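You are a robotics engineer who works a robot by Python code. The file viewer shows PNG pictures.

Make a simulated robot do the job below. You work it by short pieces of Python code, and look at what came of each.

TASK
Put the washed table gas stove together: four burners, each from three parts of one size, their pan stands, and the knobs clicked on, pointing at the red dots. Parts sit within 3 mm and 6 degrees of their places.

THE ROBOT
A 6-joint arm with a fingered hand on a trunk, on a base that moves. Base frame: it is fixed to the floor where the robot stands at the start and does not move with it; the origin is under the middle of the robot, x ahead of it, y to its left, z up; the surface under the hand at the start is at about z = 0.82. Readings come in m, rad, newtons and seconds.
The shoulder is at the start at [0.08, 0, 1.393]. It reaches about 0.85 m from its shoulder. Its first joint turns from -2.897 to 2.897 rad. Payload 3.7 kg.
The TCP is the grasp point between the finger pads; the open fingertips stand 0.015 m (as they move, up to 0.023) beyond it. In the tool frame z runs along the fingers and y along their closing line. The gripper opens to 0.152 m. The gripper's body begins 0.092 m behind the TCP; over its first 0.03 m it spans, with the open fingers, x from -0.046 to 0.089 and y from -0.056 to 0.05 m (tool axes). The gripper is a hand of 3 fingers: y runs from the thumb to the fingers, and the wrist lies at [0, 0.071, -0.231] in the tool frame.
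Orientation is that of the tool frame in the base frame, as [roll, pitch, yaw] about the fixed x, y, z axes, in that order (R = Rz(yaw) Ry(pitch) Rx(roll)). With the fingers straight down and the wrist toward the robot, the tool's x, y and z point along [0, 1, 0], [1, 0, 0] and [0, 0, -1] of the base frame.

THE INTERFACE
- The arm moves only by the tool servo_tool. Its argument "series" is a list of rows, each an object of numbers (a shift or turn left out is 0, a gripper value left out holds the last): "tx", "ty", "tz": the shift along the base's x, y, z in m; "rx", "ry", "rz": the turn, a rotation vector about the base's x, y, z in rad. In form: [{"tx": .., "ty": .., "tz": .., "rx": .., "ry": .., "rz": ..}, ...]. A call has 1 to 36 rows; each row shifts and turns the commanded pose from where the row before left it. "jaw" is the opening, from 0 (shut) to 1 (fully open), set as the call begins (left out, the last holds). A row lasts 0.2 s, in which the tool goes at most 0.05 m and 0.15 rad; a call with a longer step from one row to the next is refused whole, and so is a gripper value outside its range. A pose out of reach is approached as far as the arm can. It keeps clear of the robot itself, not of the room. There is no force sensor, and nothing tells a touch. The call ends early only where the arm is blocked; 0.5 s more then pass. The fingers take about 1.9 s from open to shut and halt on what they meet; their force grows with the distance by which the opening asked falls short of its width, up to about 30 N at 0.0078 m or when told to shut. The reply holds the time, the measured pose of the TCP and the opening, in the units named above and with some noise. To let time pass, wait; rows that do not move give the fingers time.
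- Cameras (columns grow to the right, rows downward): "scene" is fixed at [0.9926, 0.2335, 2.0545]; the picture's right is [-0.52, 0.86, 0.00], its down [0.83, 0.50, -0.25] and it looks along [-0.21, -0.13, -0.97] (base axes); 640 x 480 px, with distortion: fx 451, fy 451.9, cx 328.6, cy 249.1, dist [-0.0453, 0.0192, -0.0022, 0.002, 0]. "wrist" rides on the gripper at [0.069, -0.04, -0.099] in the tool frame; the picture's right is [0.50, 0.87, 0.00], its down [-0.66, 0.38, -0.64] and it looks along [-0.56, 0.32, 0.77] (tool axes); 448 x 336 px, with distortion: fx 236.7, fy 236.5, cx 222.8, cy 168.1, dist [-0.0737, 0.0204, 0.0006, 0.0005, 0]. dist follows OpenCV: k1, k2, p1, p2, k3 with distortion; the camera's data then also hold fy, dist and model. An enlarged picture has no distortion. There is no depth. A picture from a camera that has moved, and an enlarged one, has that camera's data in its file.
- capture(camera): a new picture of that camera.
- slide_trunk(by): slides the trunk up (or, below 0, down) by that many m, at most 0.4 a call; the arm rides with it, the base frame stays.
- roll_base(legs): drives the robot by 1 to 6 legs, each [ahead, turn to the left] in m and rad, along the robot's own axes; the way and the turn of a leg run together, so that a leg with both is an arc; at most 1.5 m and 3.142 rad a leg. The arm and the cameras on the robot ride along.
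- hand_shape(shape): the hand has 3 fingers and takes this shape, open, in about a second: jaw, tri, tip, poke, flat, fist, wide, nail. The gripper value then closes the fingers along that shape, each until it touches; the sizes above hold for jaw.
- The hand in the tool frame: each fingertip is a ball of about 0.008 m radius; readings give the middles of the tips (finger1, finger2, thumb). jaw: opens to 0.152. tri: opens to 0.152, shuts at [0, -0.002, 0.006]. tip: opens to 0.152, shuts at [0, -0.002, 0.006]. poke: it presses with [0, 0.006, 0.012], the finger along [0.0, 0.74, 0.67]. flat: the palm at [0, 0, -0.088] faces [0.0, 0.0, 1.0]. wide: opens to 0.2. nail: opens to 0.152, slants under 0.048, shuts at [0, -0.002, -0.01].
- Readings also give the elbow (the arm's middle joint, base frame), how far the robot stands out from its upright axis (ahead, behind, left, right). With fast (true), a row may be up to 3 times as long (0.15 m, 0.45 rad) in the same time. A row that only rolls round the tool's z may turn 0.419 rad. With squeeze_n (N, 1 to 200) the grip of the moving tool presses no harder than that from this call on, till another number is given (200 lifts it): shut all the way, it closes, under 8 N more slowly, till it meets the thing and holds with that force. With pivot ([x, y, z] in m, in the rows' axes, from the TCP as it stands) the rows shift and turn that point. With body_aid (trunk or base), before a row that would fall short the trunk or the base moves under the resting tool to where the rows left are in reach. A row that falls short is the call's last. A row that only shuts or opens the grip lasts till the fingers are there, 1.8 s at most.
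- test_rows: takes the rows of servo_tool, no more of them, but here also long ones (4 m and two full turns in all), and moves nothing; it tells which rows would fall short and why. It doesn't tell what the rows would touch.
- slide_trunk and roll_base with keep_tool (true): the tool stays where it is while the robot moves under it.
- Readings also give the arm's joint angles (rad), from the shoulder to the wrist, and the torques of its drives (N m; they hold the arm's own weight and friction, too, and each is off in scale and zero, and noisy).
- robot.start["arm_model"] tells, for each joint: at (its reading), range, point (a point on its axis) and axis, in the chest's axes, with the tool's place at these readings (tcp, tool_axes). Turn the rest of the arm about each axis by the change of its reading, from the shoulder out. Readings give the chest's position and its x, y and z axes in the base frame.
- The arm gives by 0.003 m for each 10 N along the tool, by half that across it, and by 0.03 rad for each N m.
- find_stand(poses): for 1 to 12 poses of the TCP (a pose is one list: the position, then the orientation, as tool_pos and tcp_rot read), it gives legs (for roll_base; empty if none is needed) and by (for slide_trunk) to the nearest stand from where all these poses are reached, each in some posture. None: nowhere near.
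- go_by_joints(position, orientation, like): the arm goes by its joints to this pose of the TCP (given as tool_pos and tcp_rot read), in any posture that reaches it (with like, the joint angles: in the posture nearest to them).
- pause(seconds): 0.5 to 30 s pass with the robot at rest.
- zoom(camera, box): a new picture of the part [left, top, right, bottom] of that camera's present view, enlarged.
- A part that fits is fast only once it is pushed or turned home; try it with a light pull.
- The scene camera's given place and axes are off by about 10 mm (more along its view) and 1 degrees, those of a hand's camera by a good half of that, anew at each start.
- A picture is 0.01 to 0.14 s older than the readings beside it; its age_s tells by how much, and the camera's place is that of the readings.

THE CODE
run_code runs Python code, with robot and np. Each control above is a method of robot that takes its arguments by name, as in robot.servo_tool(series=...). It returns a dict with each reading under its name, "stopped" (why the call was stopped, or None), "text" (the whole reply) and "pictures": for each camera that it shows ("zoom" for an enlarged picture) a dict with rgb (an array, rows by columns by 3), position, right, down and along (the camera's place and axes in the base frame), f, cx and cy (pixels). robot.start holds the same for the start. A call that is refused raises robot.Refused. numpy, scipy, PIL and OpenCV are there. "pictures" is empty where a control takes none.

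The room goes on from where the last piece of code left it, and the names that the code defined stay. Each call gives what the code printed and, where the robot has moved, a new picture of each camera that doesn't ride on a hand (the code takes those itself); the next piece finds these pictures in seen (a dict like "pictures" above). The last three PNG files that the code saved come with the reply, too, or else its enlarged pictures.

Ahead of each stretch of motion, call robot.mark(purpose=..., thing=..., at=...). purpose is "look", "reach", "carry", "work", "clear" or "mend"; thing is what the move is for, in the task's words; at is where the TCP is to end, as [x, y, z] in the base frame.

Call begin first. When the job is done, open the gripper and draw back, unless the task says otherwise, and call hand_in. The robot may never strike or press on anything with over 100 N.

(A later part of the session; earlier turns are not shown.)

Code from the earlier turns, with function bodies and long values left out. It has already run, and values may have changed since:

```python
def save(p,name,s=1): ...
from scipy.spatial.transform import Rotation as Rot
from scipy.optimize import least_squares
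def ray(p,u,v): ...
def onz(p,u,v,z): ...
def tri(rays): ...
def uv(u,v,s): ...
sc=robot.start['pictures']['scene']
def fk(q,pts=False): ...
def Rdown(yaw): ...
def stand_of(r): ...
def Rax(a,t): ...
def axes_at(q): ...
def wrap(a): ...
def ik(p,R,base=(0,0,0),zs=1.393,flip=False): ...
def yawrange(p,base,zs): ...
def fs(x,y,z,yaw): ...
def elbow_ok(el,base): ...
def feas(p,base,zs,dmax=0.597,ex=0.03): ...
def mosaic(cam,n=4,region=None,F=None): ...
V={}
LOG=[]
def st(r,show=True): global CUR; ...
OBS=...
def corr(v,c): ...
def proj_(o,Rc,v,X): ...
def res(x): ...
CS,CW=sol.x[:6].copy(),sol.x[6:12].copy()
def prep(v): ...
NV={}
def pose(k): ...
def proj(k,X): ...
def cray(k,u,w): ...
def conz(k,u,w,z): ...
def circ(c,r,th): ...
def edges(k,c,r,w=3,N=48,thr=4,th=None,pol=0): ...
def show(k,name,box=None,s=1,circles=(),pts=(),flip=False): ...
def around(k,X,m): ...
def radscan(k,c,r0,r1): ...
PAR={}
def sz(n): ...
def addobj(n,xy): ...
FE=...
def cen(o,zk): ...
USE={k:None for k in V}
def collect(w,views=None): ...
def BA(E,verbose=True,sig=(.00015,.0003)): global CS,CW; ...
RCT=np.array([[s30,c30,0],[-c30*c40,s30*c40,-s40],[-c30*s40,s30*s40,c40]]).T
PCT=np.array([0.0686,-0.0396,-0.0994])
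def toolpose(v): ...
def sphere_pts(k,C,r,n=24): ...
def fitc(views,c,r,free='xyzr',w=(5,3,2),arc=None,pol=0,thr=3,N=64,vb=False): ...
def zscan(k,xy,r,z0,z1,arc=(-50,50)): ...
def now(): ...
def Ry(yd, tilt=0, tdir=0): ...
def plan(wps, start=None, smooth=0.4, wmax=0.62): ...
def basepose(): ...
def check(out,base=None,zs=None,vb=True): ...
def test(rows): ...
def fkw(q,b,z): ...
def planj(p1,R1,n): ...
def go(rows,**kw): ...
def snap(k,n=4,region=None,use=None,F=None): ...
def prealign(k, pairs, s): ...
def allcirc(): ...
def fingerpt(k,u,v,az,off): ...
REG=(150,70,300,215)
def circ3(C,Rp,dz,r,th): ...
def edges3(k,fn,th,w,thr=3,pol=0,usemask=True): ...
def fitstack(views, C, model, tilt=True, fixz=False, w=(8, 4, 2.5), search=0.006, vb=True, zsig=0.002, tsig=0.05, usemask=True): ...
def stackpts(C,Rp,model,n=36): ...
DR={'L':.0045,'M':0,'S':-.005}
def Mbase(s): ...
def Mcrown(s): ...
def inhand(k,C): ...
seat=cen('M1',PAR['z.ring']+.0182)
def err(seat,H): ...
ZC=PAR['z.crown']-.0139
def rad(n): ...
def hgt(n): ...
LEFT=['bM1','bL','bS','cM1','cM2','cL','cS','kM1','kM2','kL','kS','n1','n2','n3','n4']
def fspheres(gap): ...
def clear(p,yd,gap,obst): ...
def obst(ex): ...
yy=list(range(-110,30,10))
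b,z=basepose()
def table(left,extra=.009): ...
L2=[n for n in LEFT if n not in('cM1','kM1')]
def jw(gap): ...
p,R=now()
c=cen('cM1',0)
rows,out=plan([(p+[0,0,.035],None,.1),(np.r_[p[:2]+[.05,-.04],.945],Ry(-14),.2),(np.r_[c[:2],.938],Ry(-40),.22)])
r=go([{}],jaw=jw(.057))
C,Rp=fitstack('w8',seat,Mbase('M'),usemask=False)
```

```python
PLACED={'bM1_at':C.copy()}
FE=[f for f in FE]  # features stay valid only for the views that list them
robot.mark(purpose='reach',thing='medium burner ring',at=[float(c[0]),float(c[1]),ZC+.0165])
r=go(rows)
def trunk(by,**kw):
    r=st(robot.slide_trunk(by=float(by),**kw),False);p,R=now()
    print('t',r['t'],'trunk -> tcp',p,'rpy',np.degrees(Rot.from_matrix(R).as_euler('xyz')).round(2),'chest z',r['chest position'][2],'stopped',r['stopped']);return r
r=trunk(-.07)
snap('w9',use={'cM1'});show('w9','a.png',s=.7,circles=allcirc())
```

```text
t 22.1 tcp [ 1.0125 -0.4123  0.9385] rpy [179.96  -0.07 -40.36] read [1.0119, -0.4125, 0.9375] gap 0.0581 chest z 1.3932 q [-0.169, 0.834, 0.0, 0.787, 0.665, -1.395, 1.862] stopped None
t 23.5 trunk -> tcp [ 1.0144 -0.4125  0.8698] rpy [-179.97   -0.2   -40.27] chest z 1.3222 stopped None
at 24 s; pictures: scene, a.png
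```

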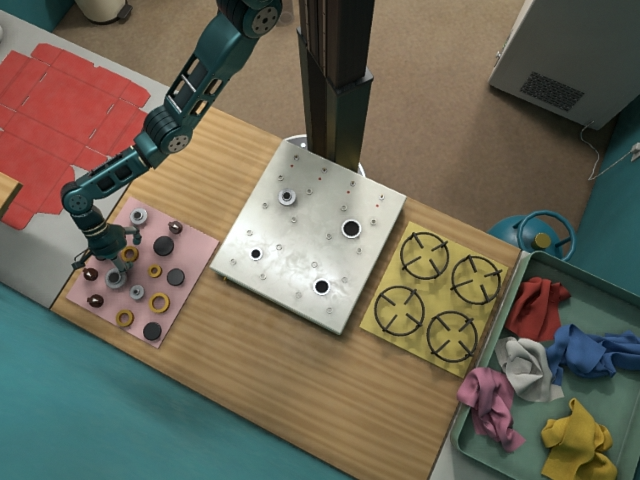

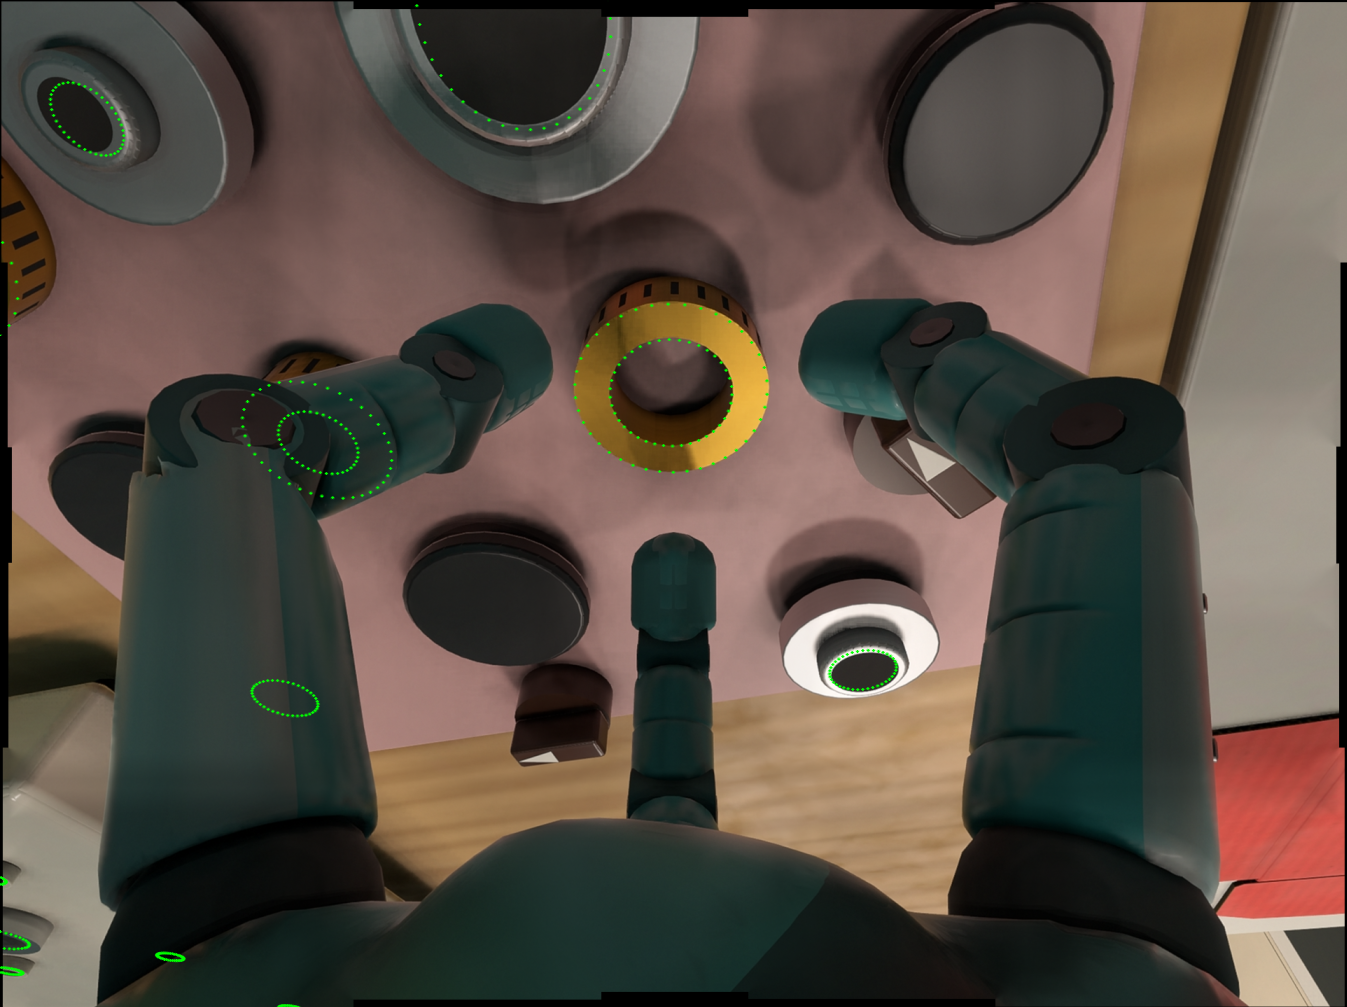

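```python
for n,vs in dict(bS=['s0','w2','w9'],bL=['s0','w2','w9'],bM1=['s0','w2','w9','w4'],bM2=['s0','w2','w3','w4']).items():
    print(n,fitc(vs,cen(n,'z.hub'),PAR['r.hub'+sz(n)],'xyzr',w=(22,10,4,2) if n in('bS','bL') else (5,3,2),pol=1,vb=True))
print('cM1',fitstack('w9',cen('cM1','z.crown'),Mcrown('M'))[0],cen('cM1','z.crown'))
for n,vs in dict(kS=['w9','w2'],kL=['w9','w2'],kM1=['w2','w4']).items():
    for k in vs[:1]: print(n,k,zscan(k,cen(n,0),rad(n),ZC-.003,ZC+.02))
show('w9','a.png',around('w9',cen('kL',ZC+.008),.038),2.5,flip=True)
show('w9','b.png',around('w9',cen('kS',ZC+.008),.026),2,flip=True)
```

```text
n 137 mad 0.1 inl 0.97
bS [ 1.0895 -0.3253  0.8518  0.0054]
n 123 mad 0.1 inl 0.98
bL [ 1.0894 -0.4011  0.8516  0.0149]
n 201 mad 0.09 inl 0.94
bM1 [ 0.9099 -0.4548  0.8511  0.0104]
n 256 mad 0.13 inl 1.0
bM2 [ 0.9272 -0.264   0.8512  0.0104]
 fit [ 1.0142 -0.4121  0.8419] tilt deg [-0.15 -0.01] n 143 mad 0.14 inl 1.00
cM1 [ 1.0142 -0.4121  0.8419] [ 1.013  -0.4119  0.8403]
kS w9 []
kL w9 [(826.6, 10), (832.6, 43), (833.5, 32), (837.3, 14), (838.3, 11), (841.5, 19), (842.2, 17)]
kM1 w2 [(827.4, 6), (832.7, 11), (837.0, 7), (843.3, 12), (844.4, 6)]
at 24 s; pictures: a.png, b.png
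```

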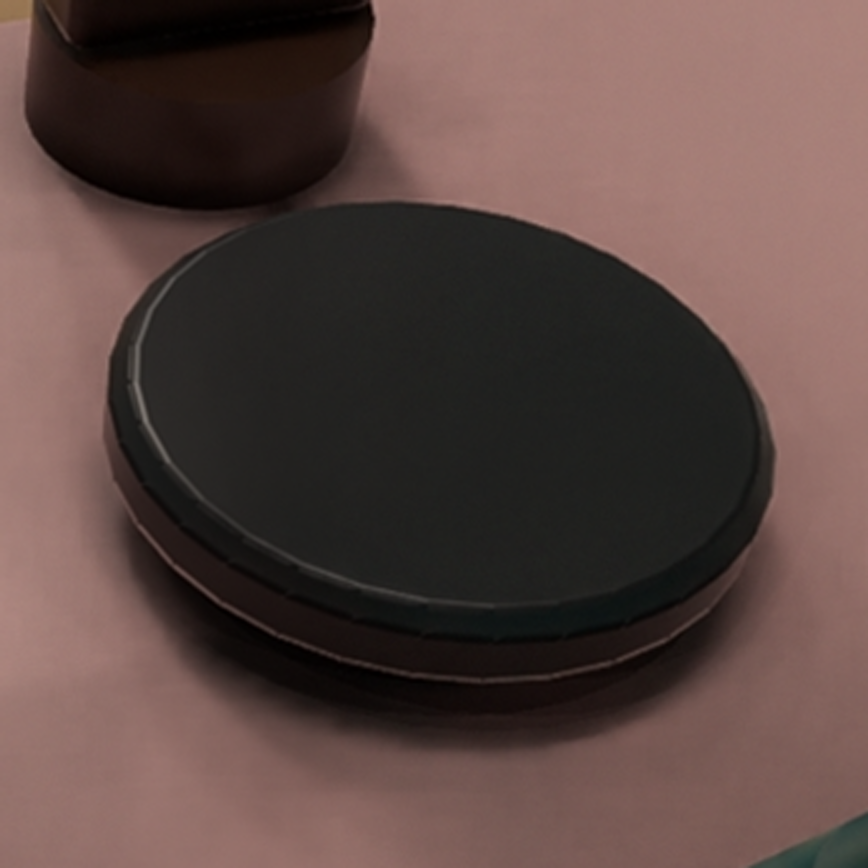

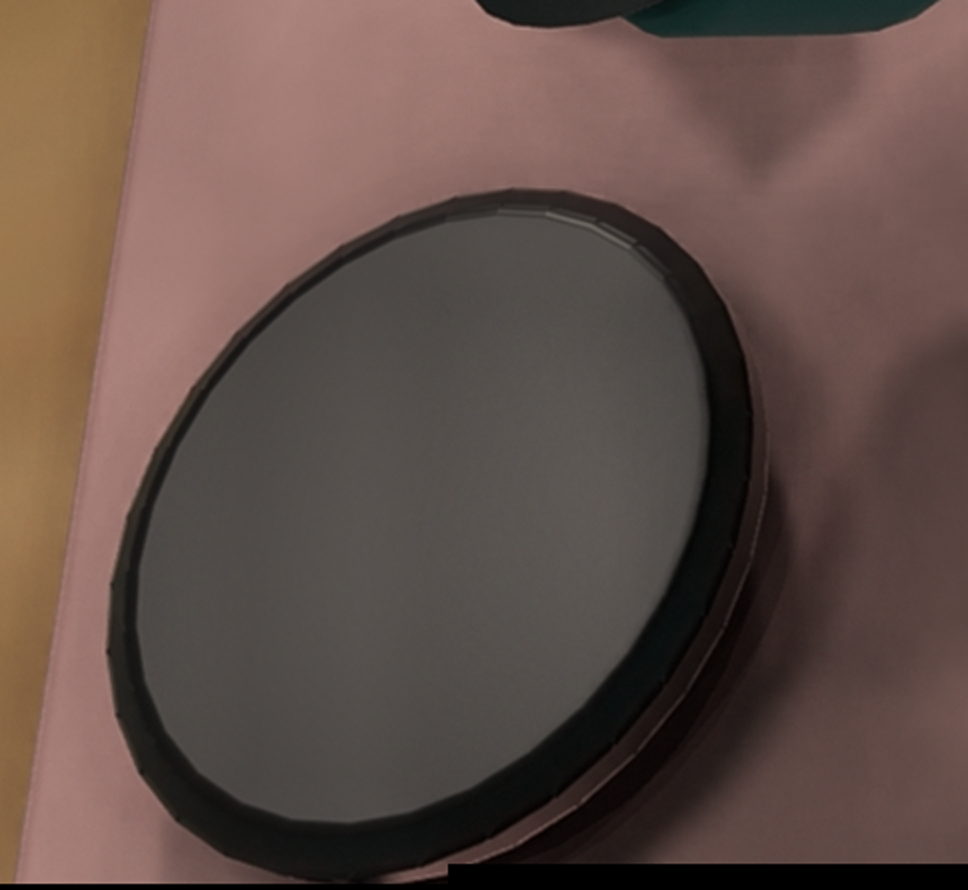

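```python
print(toolpose(V['w9'])[0],now()[0],CUR['tool_pos'])
for L_ in LOG: print(L_['t'],L_['tool_pos'],L_['joint angles'],L_['chest position'])
def resect(k,objs,w=(22,10,4,2.5),sig=(.003,.003)):
    NV[k]=NV.get(k,np.zeros(6))
    for ww in w:
        E=[]
        for f in FE:
            if f[0] in objs:
                e=edges(k,cen(f[0],f[1]),PAR[f[2]],w=ww,pol=f[3])
                if e is not None:E.append((f,*e))
        def rs(x):
            NV[k]=x;e=np.concatenate([((proj(k,circ(cen(f[0],f[1]),PAR[f[2]],th))-q)*n).sum(1) for f,th,q,n in E])
            return np.r_[np.sign(e)*np.sqrt(np.log1p((e/(0.8 if ww<5 else 4))**2))*.8/2,x/np.array([sig[0]]*3+[sig[1]]*3)]
        s=least_squares(rs,NV[k],x_scale=.001);rs(s.x)
    o,Rc=pose(k);print(' resect',k,'world shift mm',(Rc@s.x[:3]*1000).round(2),'rot mrad',(Rc@s.x[3:]*1000).round(2),'n',len(s.fun),'mad %.2f'%(2*np.median(abs(s.fun))))
resect('w9',{'cM1','bM1','bS','bL'})
```

```text
[ 1.0144 -0.4125  0.8698] [ 1.0144 -0.4125  0.8698] [1.0119, -0.4126, 0.8673]
2.1 [0.5942, 0.0839, 1.0286] [-0.679, 1.25, 0.0, 0.225, 0.463, -2.009, 0.763] [0.0008, -0.0006, 1.3924]
5.3 [0.9884, -0.1524, 1.0268] [-0.679, 1.25, 0.0, 0.225, 0.463, -2.009, 0.763] [0.3938, -0.2321, 1.3927]
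8.0 [0.9127, -0.2561, 0.9146] [-0.422, 0.283, 0.0, 1.658, 0.691, -1.637, 1.653] [0.3922, -0.2328, 1.3928]
9.9 [0.9268, -0.264, 0.8474] [-0.405, 0.508, 0.0, 1.07, 0.691, -1.55, 1.609] [0.3927, -0.2328, 1.3928]
10.4 [0.9245, -0.2643, 0.8457] [-0.403, 0.497, 0.0, 1.077, 0.696, -1.545, 1.602] [0.3927, -0.2327, 1.3928]
12.1 [0.9246, -0.2645, 0.8452] [-0.403, 0.497, 0.0, 1.075, 0.696, -1.543, 1.6] [0.3929, -0.2316, 1.3932]
15.3 [0.6556, -0.1006, 0.9153] [-1.051, -0.216, 0.0, 2.283, 0.52, -1.573, 2.393] [0.3928, -0.2316, 1.3932]
16.4 [0.6509, -0.102, 0.9049] [-1.051, -0.237, 0.0, 2.258, 0.522, -1.534, 2.372] [0.3928, -0.2317, 1.3932]
17.5 [0.6519, -0.1012, 0.8984] [-1.052, -0.236, 0.0, 2.231, 0.522, -1.518, 2.363] [0.3928, -0.2317, 1.3932]
18.6 [0.6519, -0.1012, 0.8984] [-1.051, -0.236, 0.0, 2.231, 0.522, -1.517, 2.363] [0.3928, -0.2317, 1.3932]
22.1 [1.0119, -0.4125, 0.9375] [-0.169, 0.834, 0.0, 0.787, 0.665, -1.395, 1.862] [0.3927, -0.2314, 1.3932]
23.5 [1.0119, -0.4126, 0.8673] [-0.171, 0.833, 0.0, 0.792, 0.665, -1.395, 1.864] [0.3923, -0.2318, 1.3222]
 resect w9 world shift mm [-1.18 -0.09 -1.92] rot mrad [ 0.69  1.42 -3.2 ] n 222 mad 0.47
at 24 s; pictures: none, as the robot has not moved
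```

```python
USE['w9']={'cM1','bM1','bS','bL'}
USE['w7']=set();USE['w8']=set();USE['w5']=set()
UV=[k for k in USE if USE[k] is None or len(USE[k])]
for w in (3,2.5):
    E=collect(w,UV);SD=BA(E,w==2.5,sig=(.0007,.0015))
def truepose(k):
    o,Rc=corr(V[k],NV.get(k,np.zeros(6)));R=Rc@RCT.T;return o-R@PCT,R
def inhand(k,C):
    p,R=truepose(k);return R.T@(C-p)
for k in UV:
    if k[0]=='w':
        rd=V[k].get('rd',robot.start);p,R=truepose(k);print(k,'cam-true',((toolpose(V[k])[0]-p)*1000).round(1),'read-true',((rd['tool_pos']-p)*1000).round(1),np.degrees(Rot.from_matrix(R).as_euler('xyz')).round(2))
ZC=PAR['z.crown']-.0139;print(ZC)
```

```text
cost 90.34053350743 n 101
scene [-0.0037 -0.0096 -0.0083  0.0024  0.0036  0.0005] [0.0018 0.0018 0.003  0.0013 0.0013 0.0012]
wrist [ 0.0017  0.0018 -0.006  -0.01   -0.0094 -0.0026] [0.0006 0.0017 0.0022 0.0007 0.001  0.0012]
w0 [-0.1625  0.2603 -0.0971  1.0555 -0.3226  0.1727]
w1 [-0.4101 -0.0372 -0.0443 -0.3056  0.6364 -0.0447]
w2 [ 0.526  -0.0366  0.066  -0.5236  0.347  -0.9471]
w3 [-0.0825  0.3781  0.0128 -0.1693  0.6635  0.6277]
w4 [-0.1275  0.1494 -0.8997 -0.1132  0.3458  0.4192]
w6 [ 0.1314 -0.3143 -0.2436 -0.4989 -1.0573 -0.6805]
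w9 [ 0.1531 -0.3714  1.148   0.3325 -0.8218  0.3936]
{'r.crIL': (19.07, 0.07), 'r.crIM': (14.58, 0.03), 'r.crIS': (9.62, 0.02), 'r.crOL': (27.48, 0.07), 'r.crOM': (22.96, 0.04), 'r.crOS': (17.97, 0.03), 'r.dot': (3.88, 0.02), 'r.hubL': (14.92, 0.04), 'r.hubM': (10.41, 0.02), 'r.hubS': (5.46, 0.02), 'r.ringIL': (21.95, 0.06), 'r.ringIM': (17.45, 0.05), 'r.ringIS': (12.51, 0.04), 'r.sock': (5.47, 0.01), 'z.crown': (837.66, 2.73), 'z.hub': (848.83, 2.73), 'z.ring': (883.49, 2.7), 'z.sock': (880.49, 2.7), 'z.stove': (875.71, 2.7)}
w0 cam-true [ 0.2  0.1 -0.2] read-true [-0.6  0.2 -0.6] [179.96   0.09  90.02]
w1 cam-true [ 0.3 -0.  -0. ] read-true [-0.6  0.2 -0.7] [179.95   0.1   59.59]
w2 cam-true [-0.6  0.1  0. ] read-true [ 0.3 -0.  -2.2] [179.96   0.09  59.24]
w3 cam-true [ 0.3  0.1 -0.2] read-true [-0.9 -0.6 -0.7] [179.75 -15.2   -7.83]
w4 cam-true [-0.4 -0.2 -0.8] read-true [-1.9 -0.  -1. ] [179.63   0.31  -9.98]
w6 cam-true [-0.3 -0.1 -0. ] read-true [-1.3 -0.4 -1.1] [-179.82   -0.06   -9.97]
w9 cam-true [ 0.4 -0.   1.1] read-true [-2.  -0.2 -1.4] [-179.94   -0.2   -40.32]
0.8237599073372533
at 24 s; pictures: none, as the robot has not moved
```

```python
import inspect
def BA(E,verbose=True,sig=(.0007,.0015)):
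    global CS,CW
    keys=sorted({q for k,f,*_ in E for q in (f[0]+'.x',f[0]+'.y',f[1],f[2])});ix={q:i for i,q in enumerate(keys)}
    wv=sorted({k for k,*_ in E if k[0]=='w'});n0=12+6*len(wv)
    x0=np.r_[CS,CW,np.array([NV.get(k,np.zeros(6)) for k in wv]).ravel(),[PAR[q] for q in keys]]
    Rn={k:corr(V[k],np.zeros(6)) for k in {e[0] for e in E}}
    def res(x):
        p=x[n0:];ps={}
        for k,(o,Rc) in Rn.items():
            c=x[:6] if k[0]=='s' else x[6:12]+x[12+6*wv.index(k):18+6*wv.index(k)]
            ps[k]=(o+Rc@c[:3],Rc@Rot.from_rotvec(c[3:6]).as_matrix())
        r=[]
        for k,f,th,q,n in E:
            X=circ((p[ix[f[0]+'.x']],p[ix[f[0]+'.y']],p[ix[f[1]]]),p[ix[f[2]]],th)
            e=((proj_(*ps[k],V[k],X)-q)*n).sum(1)
            r.append(np.sign(e)*np.sqrt(np.log1p((e/0.7)**2))*0.7/np.sqrt(len(e)/4)/0.35)
        r+=[x[:6]/np.array([.01,.01,.015,.017,.017,.017]),x[6:12]/np.array([.005,.005,.007,.01,.01,.01]),[((RCT@x[6:9])[2]+.008)/.0003],(x[12:n0].reshape(-1,6)/np.array([sig[0]]*3+[sig[1]]*3)).ravel(),(p-x0[n0:])/0.05]
        return np.concatenate(r)
    s=least_squares(res,x0,x_scale=0.001,max_nfev=12)
    x=s.x;CS,CW=x[:6].copy(),x[6:12].copy()
    for i,k in enumerate(wv): NV[k]=x[12+6*i:18+6*i].copy()
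    for q in keys: PAR[q]=x[n0+ix[q]]
    sd=np.sqrt(np.diag(np.linalg.inv(s.jac.T@s.jac)))
    if verbose:
        print('cost',s.cost,'n',len(E));print('scene',CS,sd[:6]);print('wrist',CW,sd[6:12],'in tool',RCT@CW[:3])
        for k in wv: print(k,NV[k]*1000)
        print({q:round(PAR[q]*1000,2) for q in keys if q[0] in 'z' and q[1]=='.'})
    return {q:sd[n0+ix[q]] for q in keys}
E=collect(2.5,UV);SD=BA(E);ZC=PAR['z.crown']-.0139;print('ZC',ZC)
f=fitc(['w9','w2','s0'],cen('kS',ZC+.012),.0178,'xyzr',w=(12,6,3,2),vb=True);print('kS top',f,f[2]-ZC)
f2=fitc(['w9'],np.r_[f[:2],f[2]-.002],.020,'zr',w=(8,4,2),vb=True);print('kS chamfer foot',f2,f2[2]-ZC)
print(zscan('w9',f,f2[3],ZC-.003,ZC+.02))
show('w9','b.png',around('w9',cen('kS',ZC+.008),.026),2,circles=[(f[:3],f[3]),(f2[:3],f2[3])])
```

```text
cost 90.58223158250189 n 101
scene [-0.0037 -0.0101 -0.0104  0.0024  0.0036  0.0005] [0.0018 0.0017 0.0015 0.0013 0.0013 0.0012]
wrist [ 0.0017  0.0032 -0.0077 -0.01   -0.0094 -0.0026] [0.0006 0.0005 0.0005 0.0007 0.001  0.0012] in tool [ 0.003   0.0002 -0.008 ]
w0 [-0.1468  0.2544 -0.0895  1.0379 -0.3252  0.1608]
w1 [-0.4441 -0.037  -0.0269 -0.3299  0.6167 -0.0617]
w2 [ 0.4845 -0.0194  0.0915 -0.5701  0.3453 -0.9537]
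w3 [ 0.1301  0.0682 -0.1655  0.0391  0.7343  0.6932]
w4 [-0.184   0.237  -0.8261 -0.1408  0.3328  0.4223]
w6 [ 0.0628 -0.2616 -0.1736 -0.5393 -1.0785 -0.6912]
w9 [ 0.1269 -0.2815  1.2266  0.2814 -0.835   0.3724]
{'z.crown': 839.86, 'z.hub': 851.03, 'z.ring': 885.68, 'z.sock': 882.68, 'z.stove': 877.9}
ZC 0.8259637160641661
n 123 mad 0.5 inl 0.76
kS top [ 1.0539 -0.4826  0.837   0.0185] 0.010987417150328915
n 33 mad 0.61 inl 0.79
kS chamfer foot [ 1.0539 -0.4826  0.8339  0.0195] 0.007892068813093567
[(827.9, 8), (829.2, 6), (832.6, 6), (841.6, 24)]
at 24 s; pictures: b.png
```

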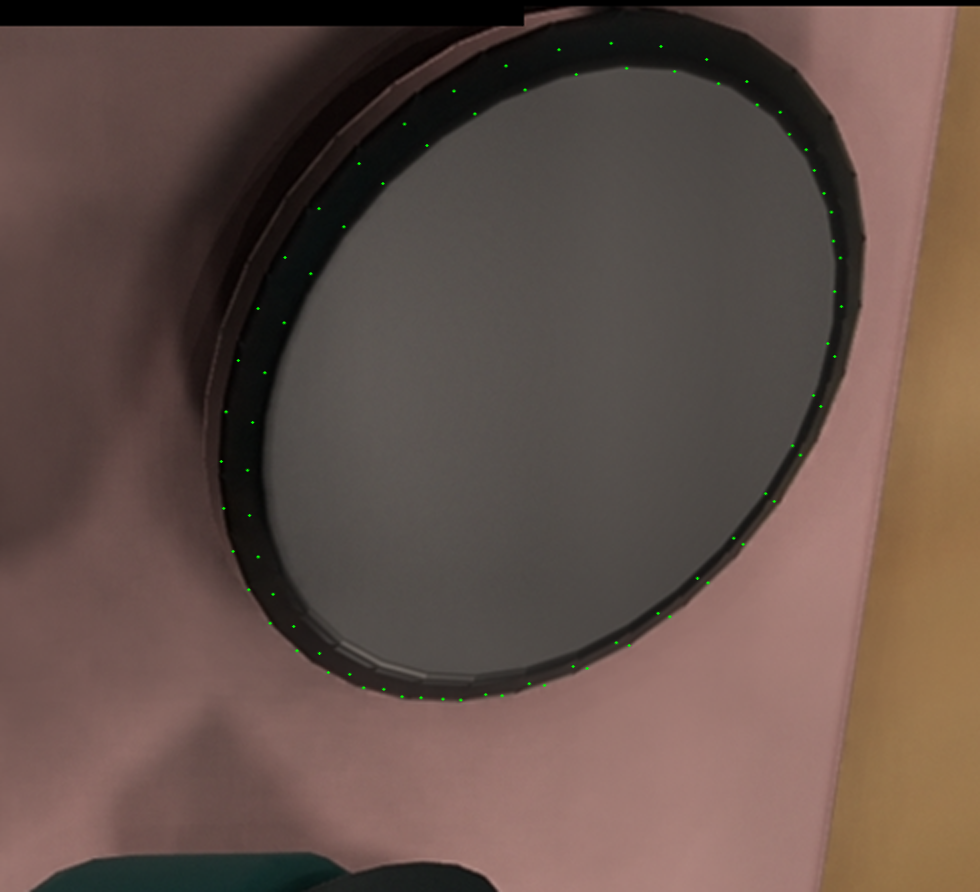

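```python
c=cen('cM1',ZC+.0165)
rows,out=plan([(c,Ry(-40),.05)],start=truepose('w9'),smooth=.3);check(out)
r=go(rows)
snap('w10',region=(100,40,350,230),use=set());C,Rp=fitstack('w10',cen('cM1','z.crown'),Mcrown('M'),usemask=False);print('in hand',inhand('w10',C))
show('w10','a.png',s=1.1,circles=allcirc())
```

```text
rows 5 unreach [] min margin 0.56 dmax 0.598 elbow zmin 1.123 elbow ahead min 0.355 max dq 0.05 q end [-0.1716  0.8825  0.      0.5943  0.6856 -1.2858  1.7692]
t 25.0 tcp [ 1.0125 -0.413   0.8452] rpy [180.    -0.08 -39.8 ] read [1.0118, -0.4123, 0.8443] gap 0.0583 chest z 1.3231 q [-0.171, 0.867, 0.0, 0.627, 0.682, -1.299, 1.775] stopped None
 fit [ 1.0124 -0.4131  0.8404] tilt deg [-0.05  0.1 ] n 142 mad 0.15 inl 1.00
in hand [-0.      0.0002  0.0048]
at 25 s; pictures: scene, a.png
```

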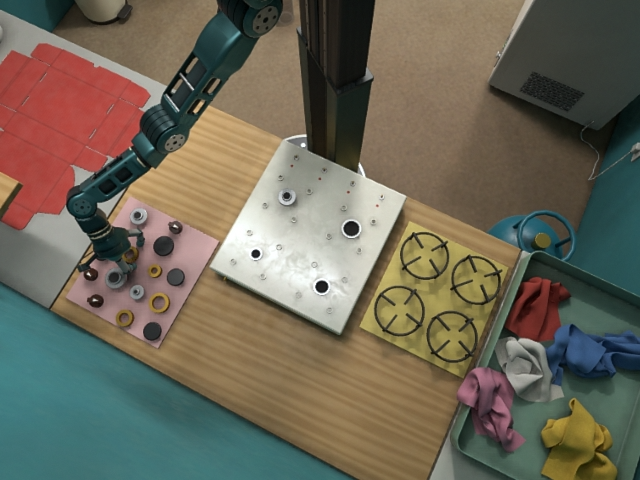

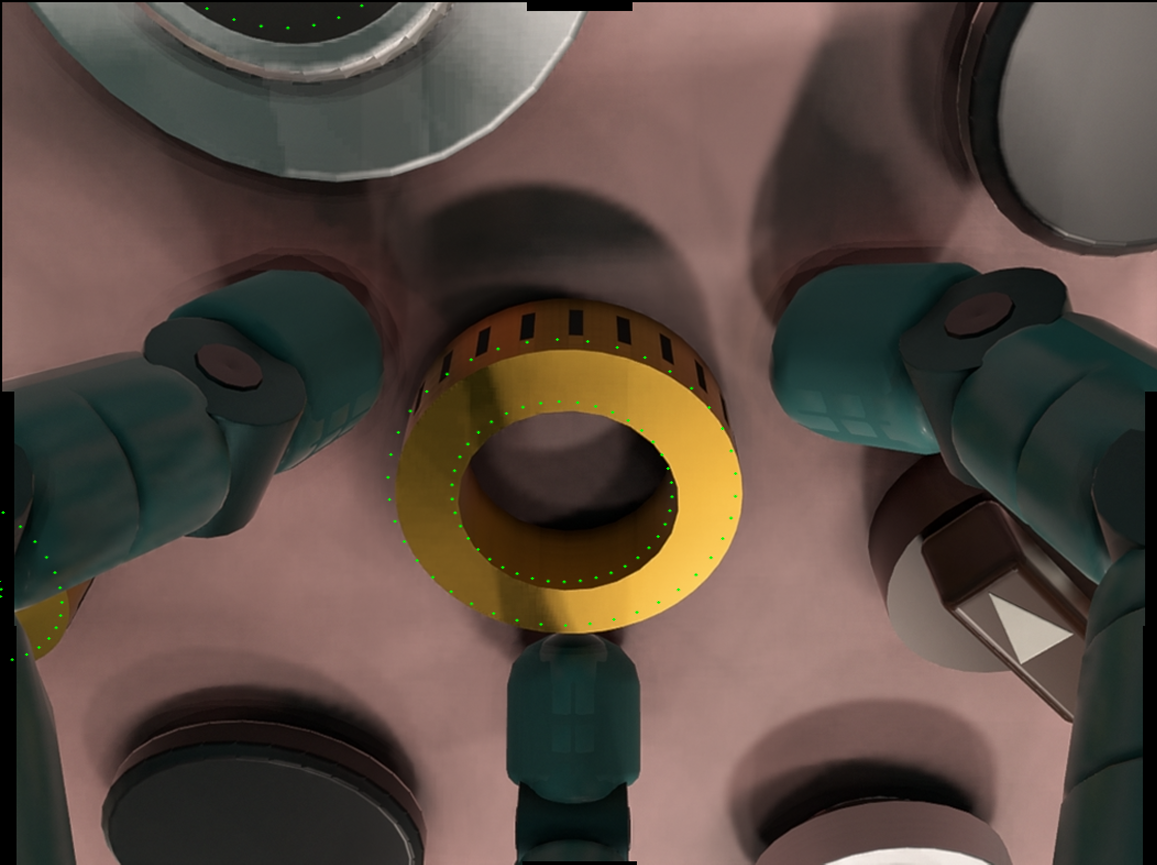

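```python
for L_ in LOG[-12:]: print(L_['t'],L_['tool_pos'],L_['joint angles'],L_['joint torques'],L_['fingertips'])
```

```text
5.3 [0.9884, -0.1524, 1.0268] [-0.679, 1.25, 0.0, 0.225, 0.463, -2.009, 0.763] [0.38, 22.0, 0.83, 4.54, 0.57, -0.2, 0.04] [[0.0729, 0.0413, 0.0065], [-0.0731, 0.0423, 0.0056], [0.0008, -0.0839, 0.006]]
8.0 [0.9127, -0.2561, 0.9146] [-0.422, 0.283, 0.0, 1.658, 0.691, -1.637, 1.653] [0.27, 12.36, 0.69, 5.17, 0.81, 0.32, 0.03] [[0.0358, 0.0209, 0.0059], [-0.0356, 0.0216, 0.0056], [-0.0007, -0.0425, 0.0054]]
9.9 [0.9268, -0.264, 0.8474] [-0.405, 0.508, 0.0, 1.07, 0.691, -1.55, 1.609] [0.46, 14.79, 0.83, 5.46, 0.79, 0.14, 0.01] [[0.0358, 0.0209, 0.0059], [-0.0356, 0.0216, 0.0056], [-0.0007, -0.0425, 0.0054]]
10.4 [0.9245, -0.2643, 0.8457] [-0.403, 0.497, 0.0, 1.077, 0.696, -1.545, 1.602] [0.6, 15.0, 0.77, 5.47, 0.91, 0.19, 0.01] [[0.0358, 0.0209, 0.0059], [-0.0356, 0.0216, 0.0056], [-0.0007, -0.0425, 0.0054]]
12.1 [0.9246, -0.2645, 0.8452] [-0.403, 0.497, 0.0, 1.075, 0.696, -1.543, 1.6] [0.43, 16.11, 0.9, 5.12, 0.83, 0.2, -0.02] [[0.0288, 0.0162, 0.0056], [-0.0272, 0.0152, 0.0051], [-0.0003, -0.028, 0.0061]]
15.3 [0.6556, -0.1006, 0.9153] [-1.051, -0.216, 0.0, 2.283, 0.52, -1.573, 2.393] [0.5, 2.44, 0.84, 5.29, 0.66, 0.49, 0.03] [[0.0275, 0.0154, 0.0065], [-0.0272, 0.0152, 0.0051], [-0.0003, -0.028, 0.0061]]
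16.4 [0.6509, -0.102, 0.9049] [-1.051, -0.237, 0.0, 2.258, 0.522, -1.534, 2.372] [0.38, 1.88, 0.84, 5.68, 0.58, 0.49, -0.01] [[0.0267, 0.0155, 0.0045], [-0.0272, 0.0152, 0.0051], [-0.0003, -0.028, 0.0061]]
17.5 [0.6519, -0.1012, 0.8984] [-1.052, -0.236, 0.0, 2.231, 0.522, -1.518, 2.363] [0.47, 2.84, 0.83, 6.0, 0.62, 0.44, 0.07] [[0.0267, 0.0155, 0.0045], [-0.0272, 0.0152, 0.0051], [-0.0003, -0.028, 0.0061]]
18.6 [0.6519, -0.1012, 0.8984] [-1.051, -0.236, 0.0, 2.231, 0.522, -1.517, 2.363] [0.58, 2.47, 0.83, 5.42, 0.58, 0.41, 0.07] [[0.033, 0.0189, 0.0055], [-0.0319, 0.0194, 0.0061], [-0.0005, -0.0369, 0.0063]]
22.1 [1.0119, -0.4125, 0.9375] [-0.169, 0.834, 0.0, 0.787, 0.665, -1.395, 1.862] [0.39, 19.24, 0.65, 5.72, 0.66, 0.29, 0.1] [[0.033, 0.0189, 0.0055], [-0.0319, 0.0194, 0.0061], [-0.0005, -0.0369, 0.0063]]
23.5 [1.0119, -0.4126, 0.8673] [-0.171, 0.833, 0.0, 0.792, 0.665, -1.395, 1.864] [0.31, 20.46, 0.71, 5.29, 0.83, 0.3, 0.02] [[0.033, 0.0189, 0.0055], [-0.0319, 0.0194, 0.0061], [-0.0005, -0.0369, 0.0063]]
25.0 [1.0118, -0.4123, 0.8443] [-0.171, 0.867, 0.0, 0.627, 0.682, -1.299, 1.775] [0.3, 17.2, 0.84, 3.85, 0.25, 0.41, -0.15] [[0.033, 0.0189, 0.0055], [-0.0319, 0.0194, 0.0061], [-0.0005, -0.0369, 0.0063]]
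at 25 s; pictures: none, as the robot has not moved
```

```python
r=go([dict(tz=.001)],jaw=0,squeeze_n=12);print(r['fingertips'],r['joint torques'])
if r['finger_gap']>.046:
    r=go([{}],jaw=0);print(r['fingertips'],r['joint torques'])
snap('w11',region=REG,use=set());C,Rp=fitstack('w11',cen('cM1','z.crown'),Mcrown('M'),usemask=False);H=inhand('w11',C);print('in hand',H)
show('w11','a.png',s=1.5,pts=stackpts(C,Rp,Mcrown('M')))
```

```text
t 25.8 tcp [ 1.0135 -0.4119  0.843 ] rpy [-179.76   -0.25  -39.72] read [1.0114, -0.41, 0.8432] gap 0.0439 chest z 1.3231 q [-0.171, 0.86, 0.0, 0.641, 0.686, -1.304, 1.777] stopped None
[[0.027, 0.0157, 0.0066], [-0.0269, 0.016, 0.0059], [-0.0005, -0.0285, 0.0058]] [0.77, 16.92, 0.77, 4.24, 0.09, 0.05, 0.1]
 fit [ 1.0121 -0.413   0.8383] tilt deg [-0.05  0.  ] n 141 mad 0.19 inl 1.00
in hand [-0.0004  0.0018  0.0047]
at 26 s; pictures: scene, a.png
```

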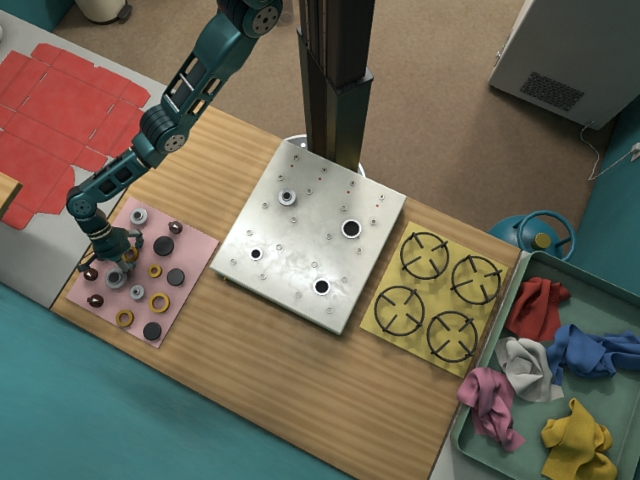

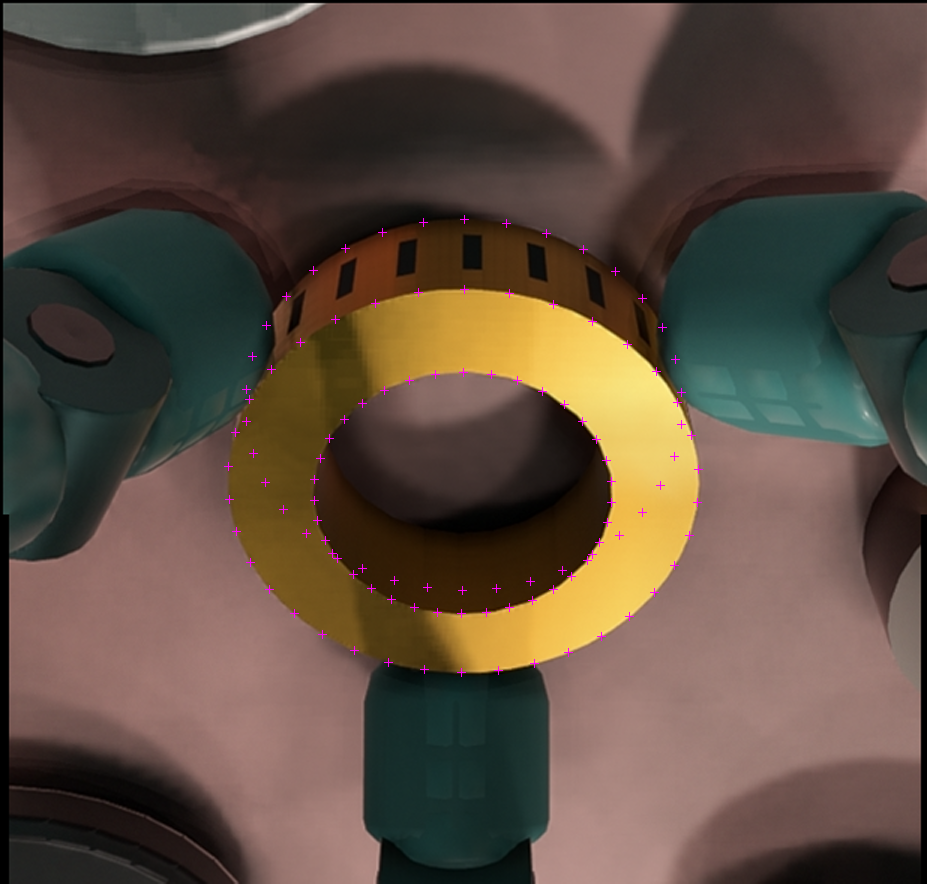

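```python
def ssnap(k,X,m=35):
    q=proj_(*corr(sc,CS),sc,np.array(X));return snap(k,6,(int(q[0]-m),int(q[1]-m),int(q[0]+m),int(q[1]+m)),use=set())
ssnap('s1',cen('M1',.9))
ZHUB=PAR['z.ring']+.0176
B1,_=fitstack('s1',cen('M1',ZHUB),Mbase('M')[:2],tilt=False,fixz=True,w=(4,2.5),search=.002,usemask=False);print('base - ring',(B1-cen('M1',ZHUB))*1000)
print('check socket',fitc(['s1'],cen('M1c','z.sock'),PAR['r.sock'],'xy',pol=1)[:2]-cen('M1c',0)[:2])
seat=np.r_[B1[:2],ZHUB-.0071+.0139];Rt=Ry(-10);tp=seat-Rt@H;print('tcp seated',tp)
robot.mark(purpose='carry',thing='medium burner ring',at=[float(a) for a in tp])
r=trunk(.034)
p,R=now()
rows,out=plan([(np.r_[p[:2],.895],None,.12),(np.r_[p[:2]+[-.06,.05],.935],Ry(-35),.2),(np.r_[tp[:2]+[.05,-.04],.936],Rt,.22),(tp+[0,0,.016],None,.1)]);check(out);t_=test(rows)
```

```text
fit [ 0.6547 -0.104   0.9033] tilt deg [ 0. -0.] n 128 mad 0.12 inl 1.00
base - ring [ 0.1832  0.8571 -0.    ]
check socket [ 0.0001 -0.    ]
tcp seated [ 0.6553 -0.1023  0.9148]
t 26.8 trunk -> tcp [ 1.0129 -0.4121  0.8766] rpy [-179.95    0.    -39.76] chest z 1.3566 stopped None
rows 16 unreach [] min margin 0.07 dmax 0.596 elbow zmin 1.014 elbow ahead min 0.074 max dq 0.27 q end [-1.0458 -0.1359  0.      2.4333  0.5344 -1.7776  2.5081]
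TEST every row is in reach
fingertips at the last pose, as now bent (base frame): [[0.676, -0.12, 0.924], [0.626, -0.112, 0.924], [0.658, -0.076, 0.924]]
at 27 s; pictures: scene, 334_zoom.png
```

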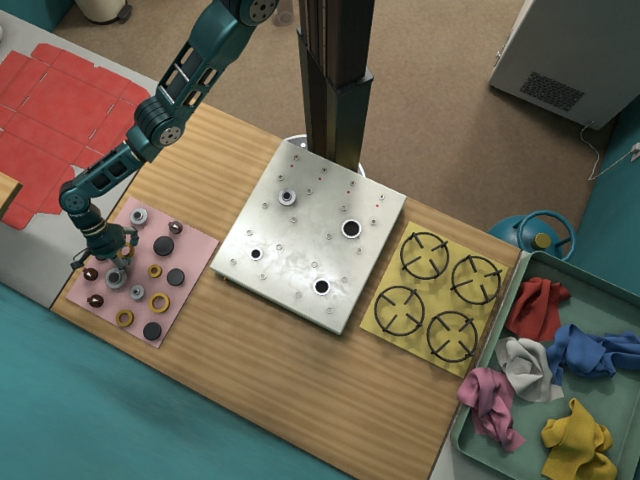

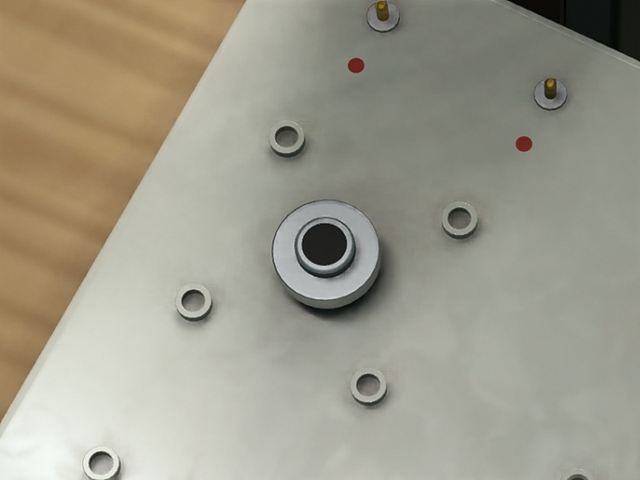

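```python
r=go(rows)
RWIDE=(90,20,370,215)
snap('w12',region=RWIDE,use=set());resect('w12',{'M1a','M1c','M1d','d2'},w=(12,5,2.5),sig=(.001,.002))
p,R=truepose('w12');C,Rp=fitstack('w12',p+R@H,Mcrown('M'),usemask=False);H=inhand('w12',C);print('in hand',H,'part-seat',(C-seat)*1000)
show('w12','a.png',s=1.1,circles=allcirc(),pts=stackpts(B1,np.eye(3),Mbase('M')))
```

```text
t 30.5 tcp [ 0.6543 -0.1009  0.9315] rpy [-179.8    -0.05  -10.29] read [0.653, -0.1008, 0.9309] gap 0.0402 chest z 1.356 q [-1.051, -0.141, 0.0, 2.436, 0.531, -1.768, 2.513] stopped None
 resect w12 world shift mm [1.46 0.02 0.23] rot mrad [ 0.28  0.49 -0.24] n 184 mad 0.17
 fit [ 0.6548 -0.1033  0.9271] tilt deg [ 0.55 -0.23] n 120 mad 0.23 inl 0.96
in hand [-0.0004  0.0026  0.0047] part-seat [ 0.1541  0.7471 17.0301]
at 30 s; pictures: scene, a.png
```

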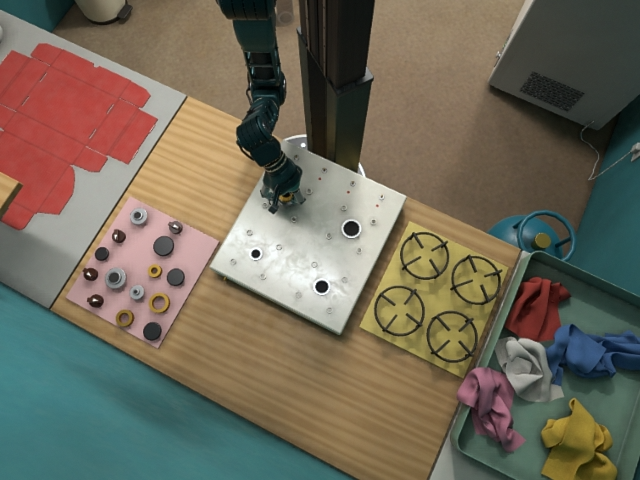

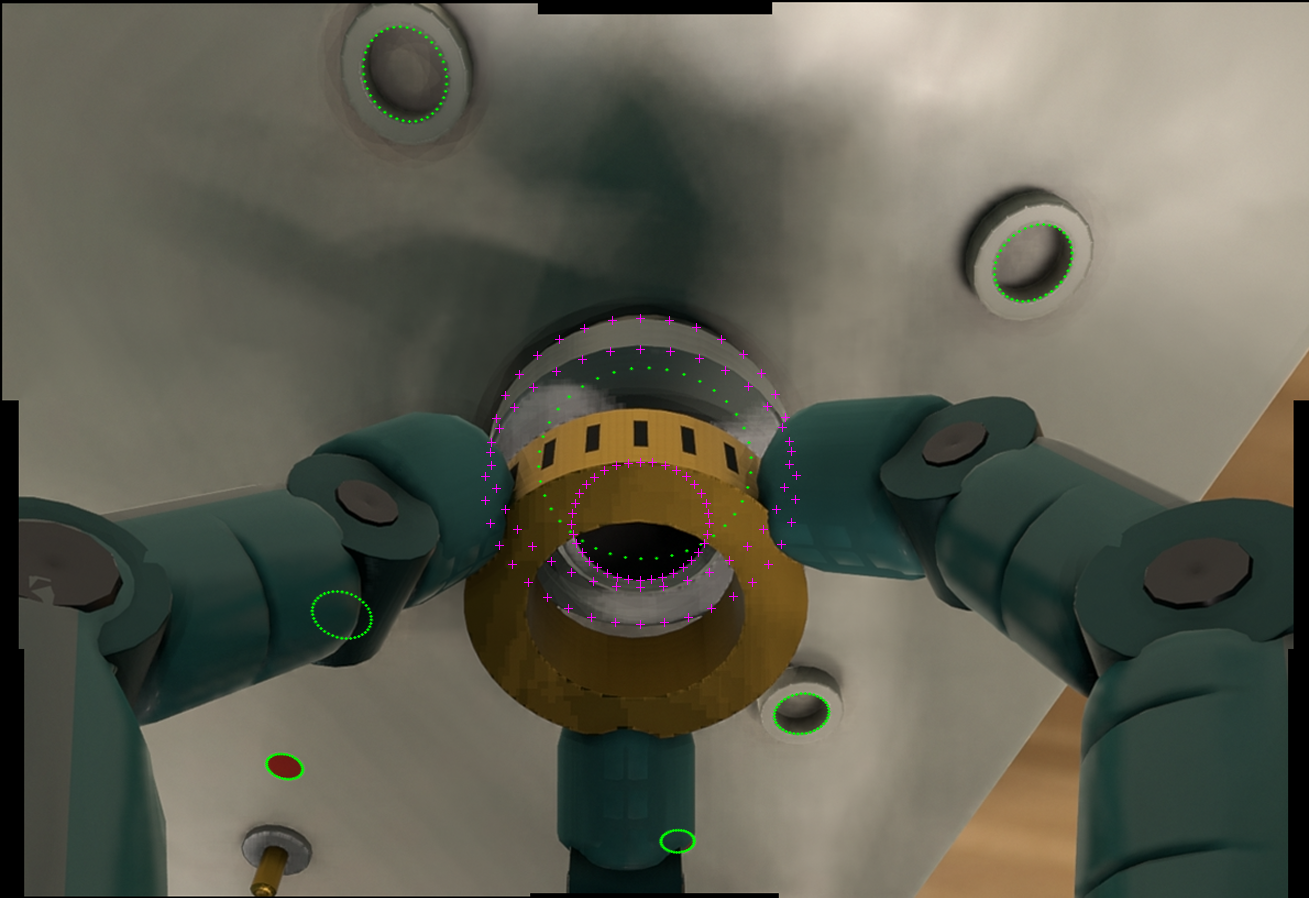

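```python
tgt=seat+[0,-.0003,0];tp=tgt-Rt@H
rows,out=plan([(tp+[0,0,.010],Rt,.04),(tp+[0,0,.0003],None,.025)],start=truepose('w12'),smooth=.2);r=go(rows);print(r['joint torques'])
snap('w13',region=RWIDE,use=set());resect('w13',{'M1a','M1c','M1d','d2'},w=(12,5,2.5),sig=(.001,.002))
p,R=truepose('w13');C,Rp=fitstack('w13',p+R@H,Mcrown('M'),usemask=False);print('in hand',inhand('w13',C),'part-seat',(C-seat)*1000)
show('w13','a.png',s=1.1,circles=allcirc())
```

```text
t 31.6 tcp [ 0.6558 -0.1027  0.9124] rpy [179.6   -0.    -9.77] read [0.6524, -0.1022, 0.9132] gap 0.0393 chest z 1.356 q [-1.051, -0.168, 0.0, 2.388, 0.522, -1.714, 2.47] stopped None
[0.83, 2.68, 0.79, 5.61, 0.55, 0.4, 0.05]
 resect w13 world shift mm [-0.25  0.44  2.09] rot mrad [ 0.17  1.49 -0.84] n 196 mad 0.15
 fit [ 0.6546 -0.1045  0.9099] tilt deg [-0.42  0.13] n 126 mad 0.21 inl 0.97
in hand [-0.0003  0.0024  0.0046] part-seat [-0.0996 -0.434  -0.1414]
at 32 s; pictures: scene, a.png
```

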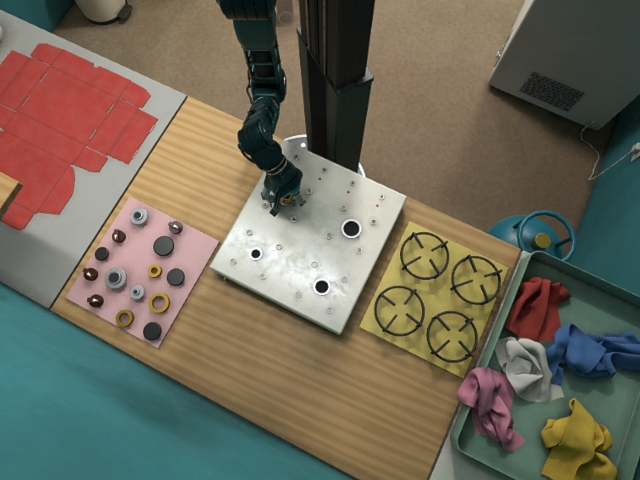

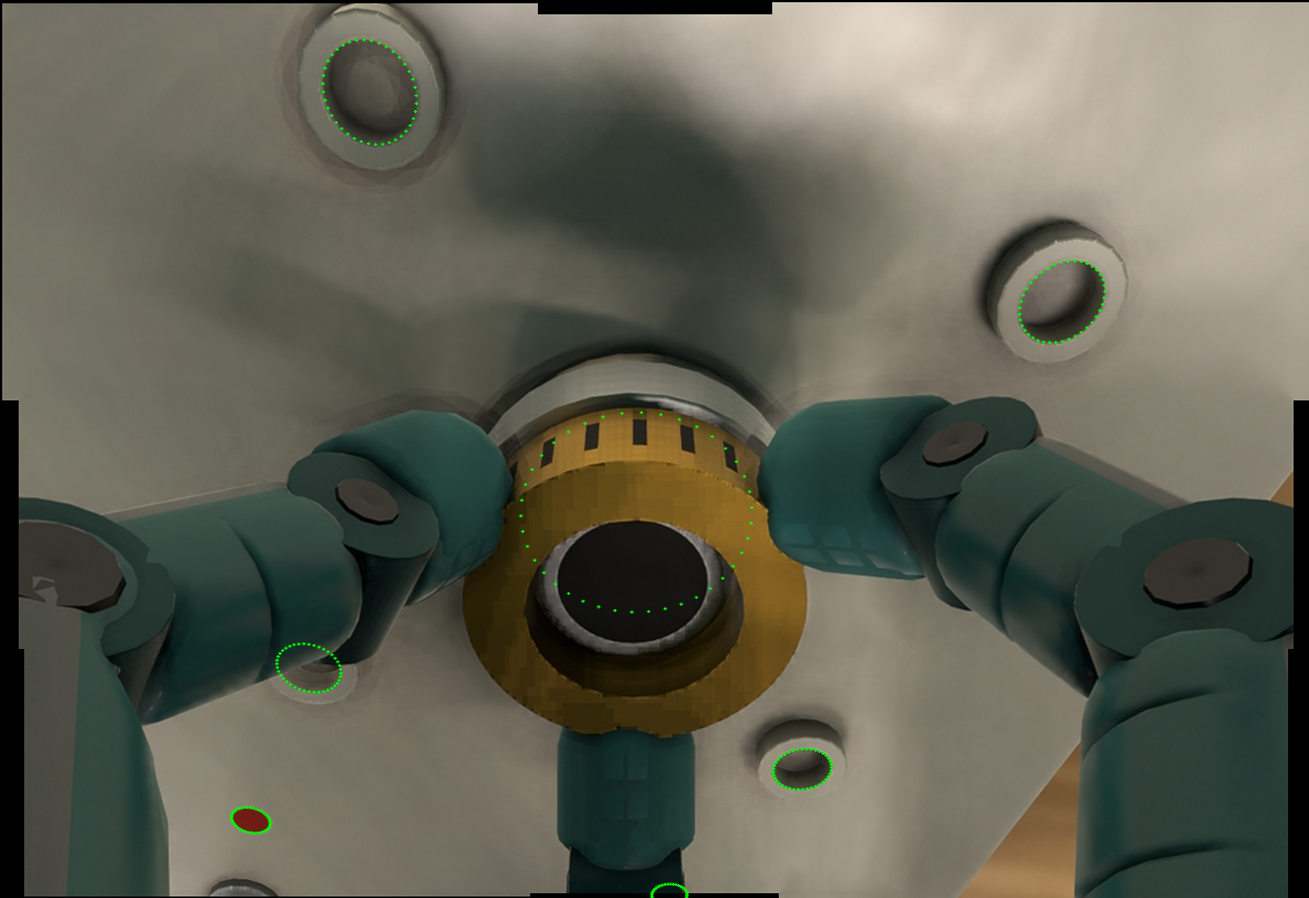

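```python
CR1=C.copy()
def capfit(n,views,x0=None,w=(10,5,3)):
    r0=rad(n)
    x=np.r_[cen(n,0)[:2],ZC+.0115,r0-.0017,.002,r0,.006] if x0 is None else np.r_[cen(n,0)[:2],x0]
    for ww in w:
        E=[]
        for k in views:
            o,_=pose(k);a0=np.arctan2(o[1]-x[1],o[0]-x[0])
            for kind,arc in (('top',(-180,180)),('foot',(60,300)),('bot',(-55,55))):
                th=a0+np.radians(np.linspace(*arc,int((arc[1]-arc[0])/5)))
                dz,r_={'top':(0,x[3]),'foot':(x[4],x[5]),'bot':(x[6],x[5])}[kind]
                if kind=='top' and ww>3.5: continue
                e=edges(k,(x[0],x[1],x[2]-dz),r_,w=ww,th=th,thr=2)
                if e is not None:E.append((k,kind,*e))
        xp=x.copy()
        def rs(y):
            e=np.concatenate([((proj(k,circ((y[0],y[1],y[2]-{'top':0,'foot':y[4],'bot':y[6]}[kind]),y[3] if kind=='top' else y[5],th))-q)*n_).sum(1) for k,kind,th,q,n_ in E])
            return np.r_[np.sign(e)*np.sqrt(np.log1p((e/.8)**2))*.4,(y-xp)[2:]/.0007]
        x=least_squares(rs,x,x_scale=.001).x
    print(n,'xy',x[:2],'top-ZC %.1f rtop %.1f chamfer %.1f r %.1f bot %.1f'%tuple(1000*np.r_[x[2]-ZC,x[3:]]));return x
xk={}
for n,vs in dict(kL=['w9','w2','s0'],kM1=['w3','w4','w2','s0'],kS=['w9','w2','s0'],kM2=['w2','s0']).items(): xk[n]=capfit(n,vs)
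x=xk['kL'];cc=[((x[0],x[1],x[2]),x[3]),((x[0],x[1],x[2]-x[4]),x[5]),((x[0],x[1],x[2]-x[6]),x[5])]
show('w9','a.png',around('w9',cen('kL',ZC+.008),.034),3,flip=True,circles=cc)
x=xk['kM1'];cc=[((x[0],x[1],x[2]),x[3]),((x[0],x[1],x[2]-x[4]),x[5]),((x[0],x[1],x[2]-x[6]),x[5])]
show('w2','b.png',around('w2',cen('kM1',ZC+.008),.032),5,flip=True,circles=cc)
```

```text
kL xy [ 0.9441 -0.3429] top-ZC 12.6 rtop 27.6 chamfer 1.7 r 29.4 bot 6.8
kM1 xy [ 0.9998 -0.2605] top-ZC 13.0 rtop 23.1 chamfer 2.4 r 25.0 bot 5.8
kS xy [ 1.0554 -0.4822] top-ZC 12.6 rtop 18.3 chamfer 1.6 r 19.9 bot 6.4
kM2 xy [ 1.1552 -0.2286] top-ZC 12.5 rtop 23.1 chamfer 2.5 r 25.0 bot 6.1
at 32 s; pictures: a.png, b.png
```

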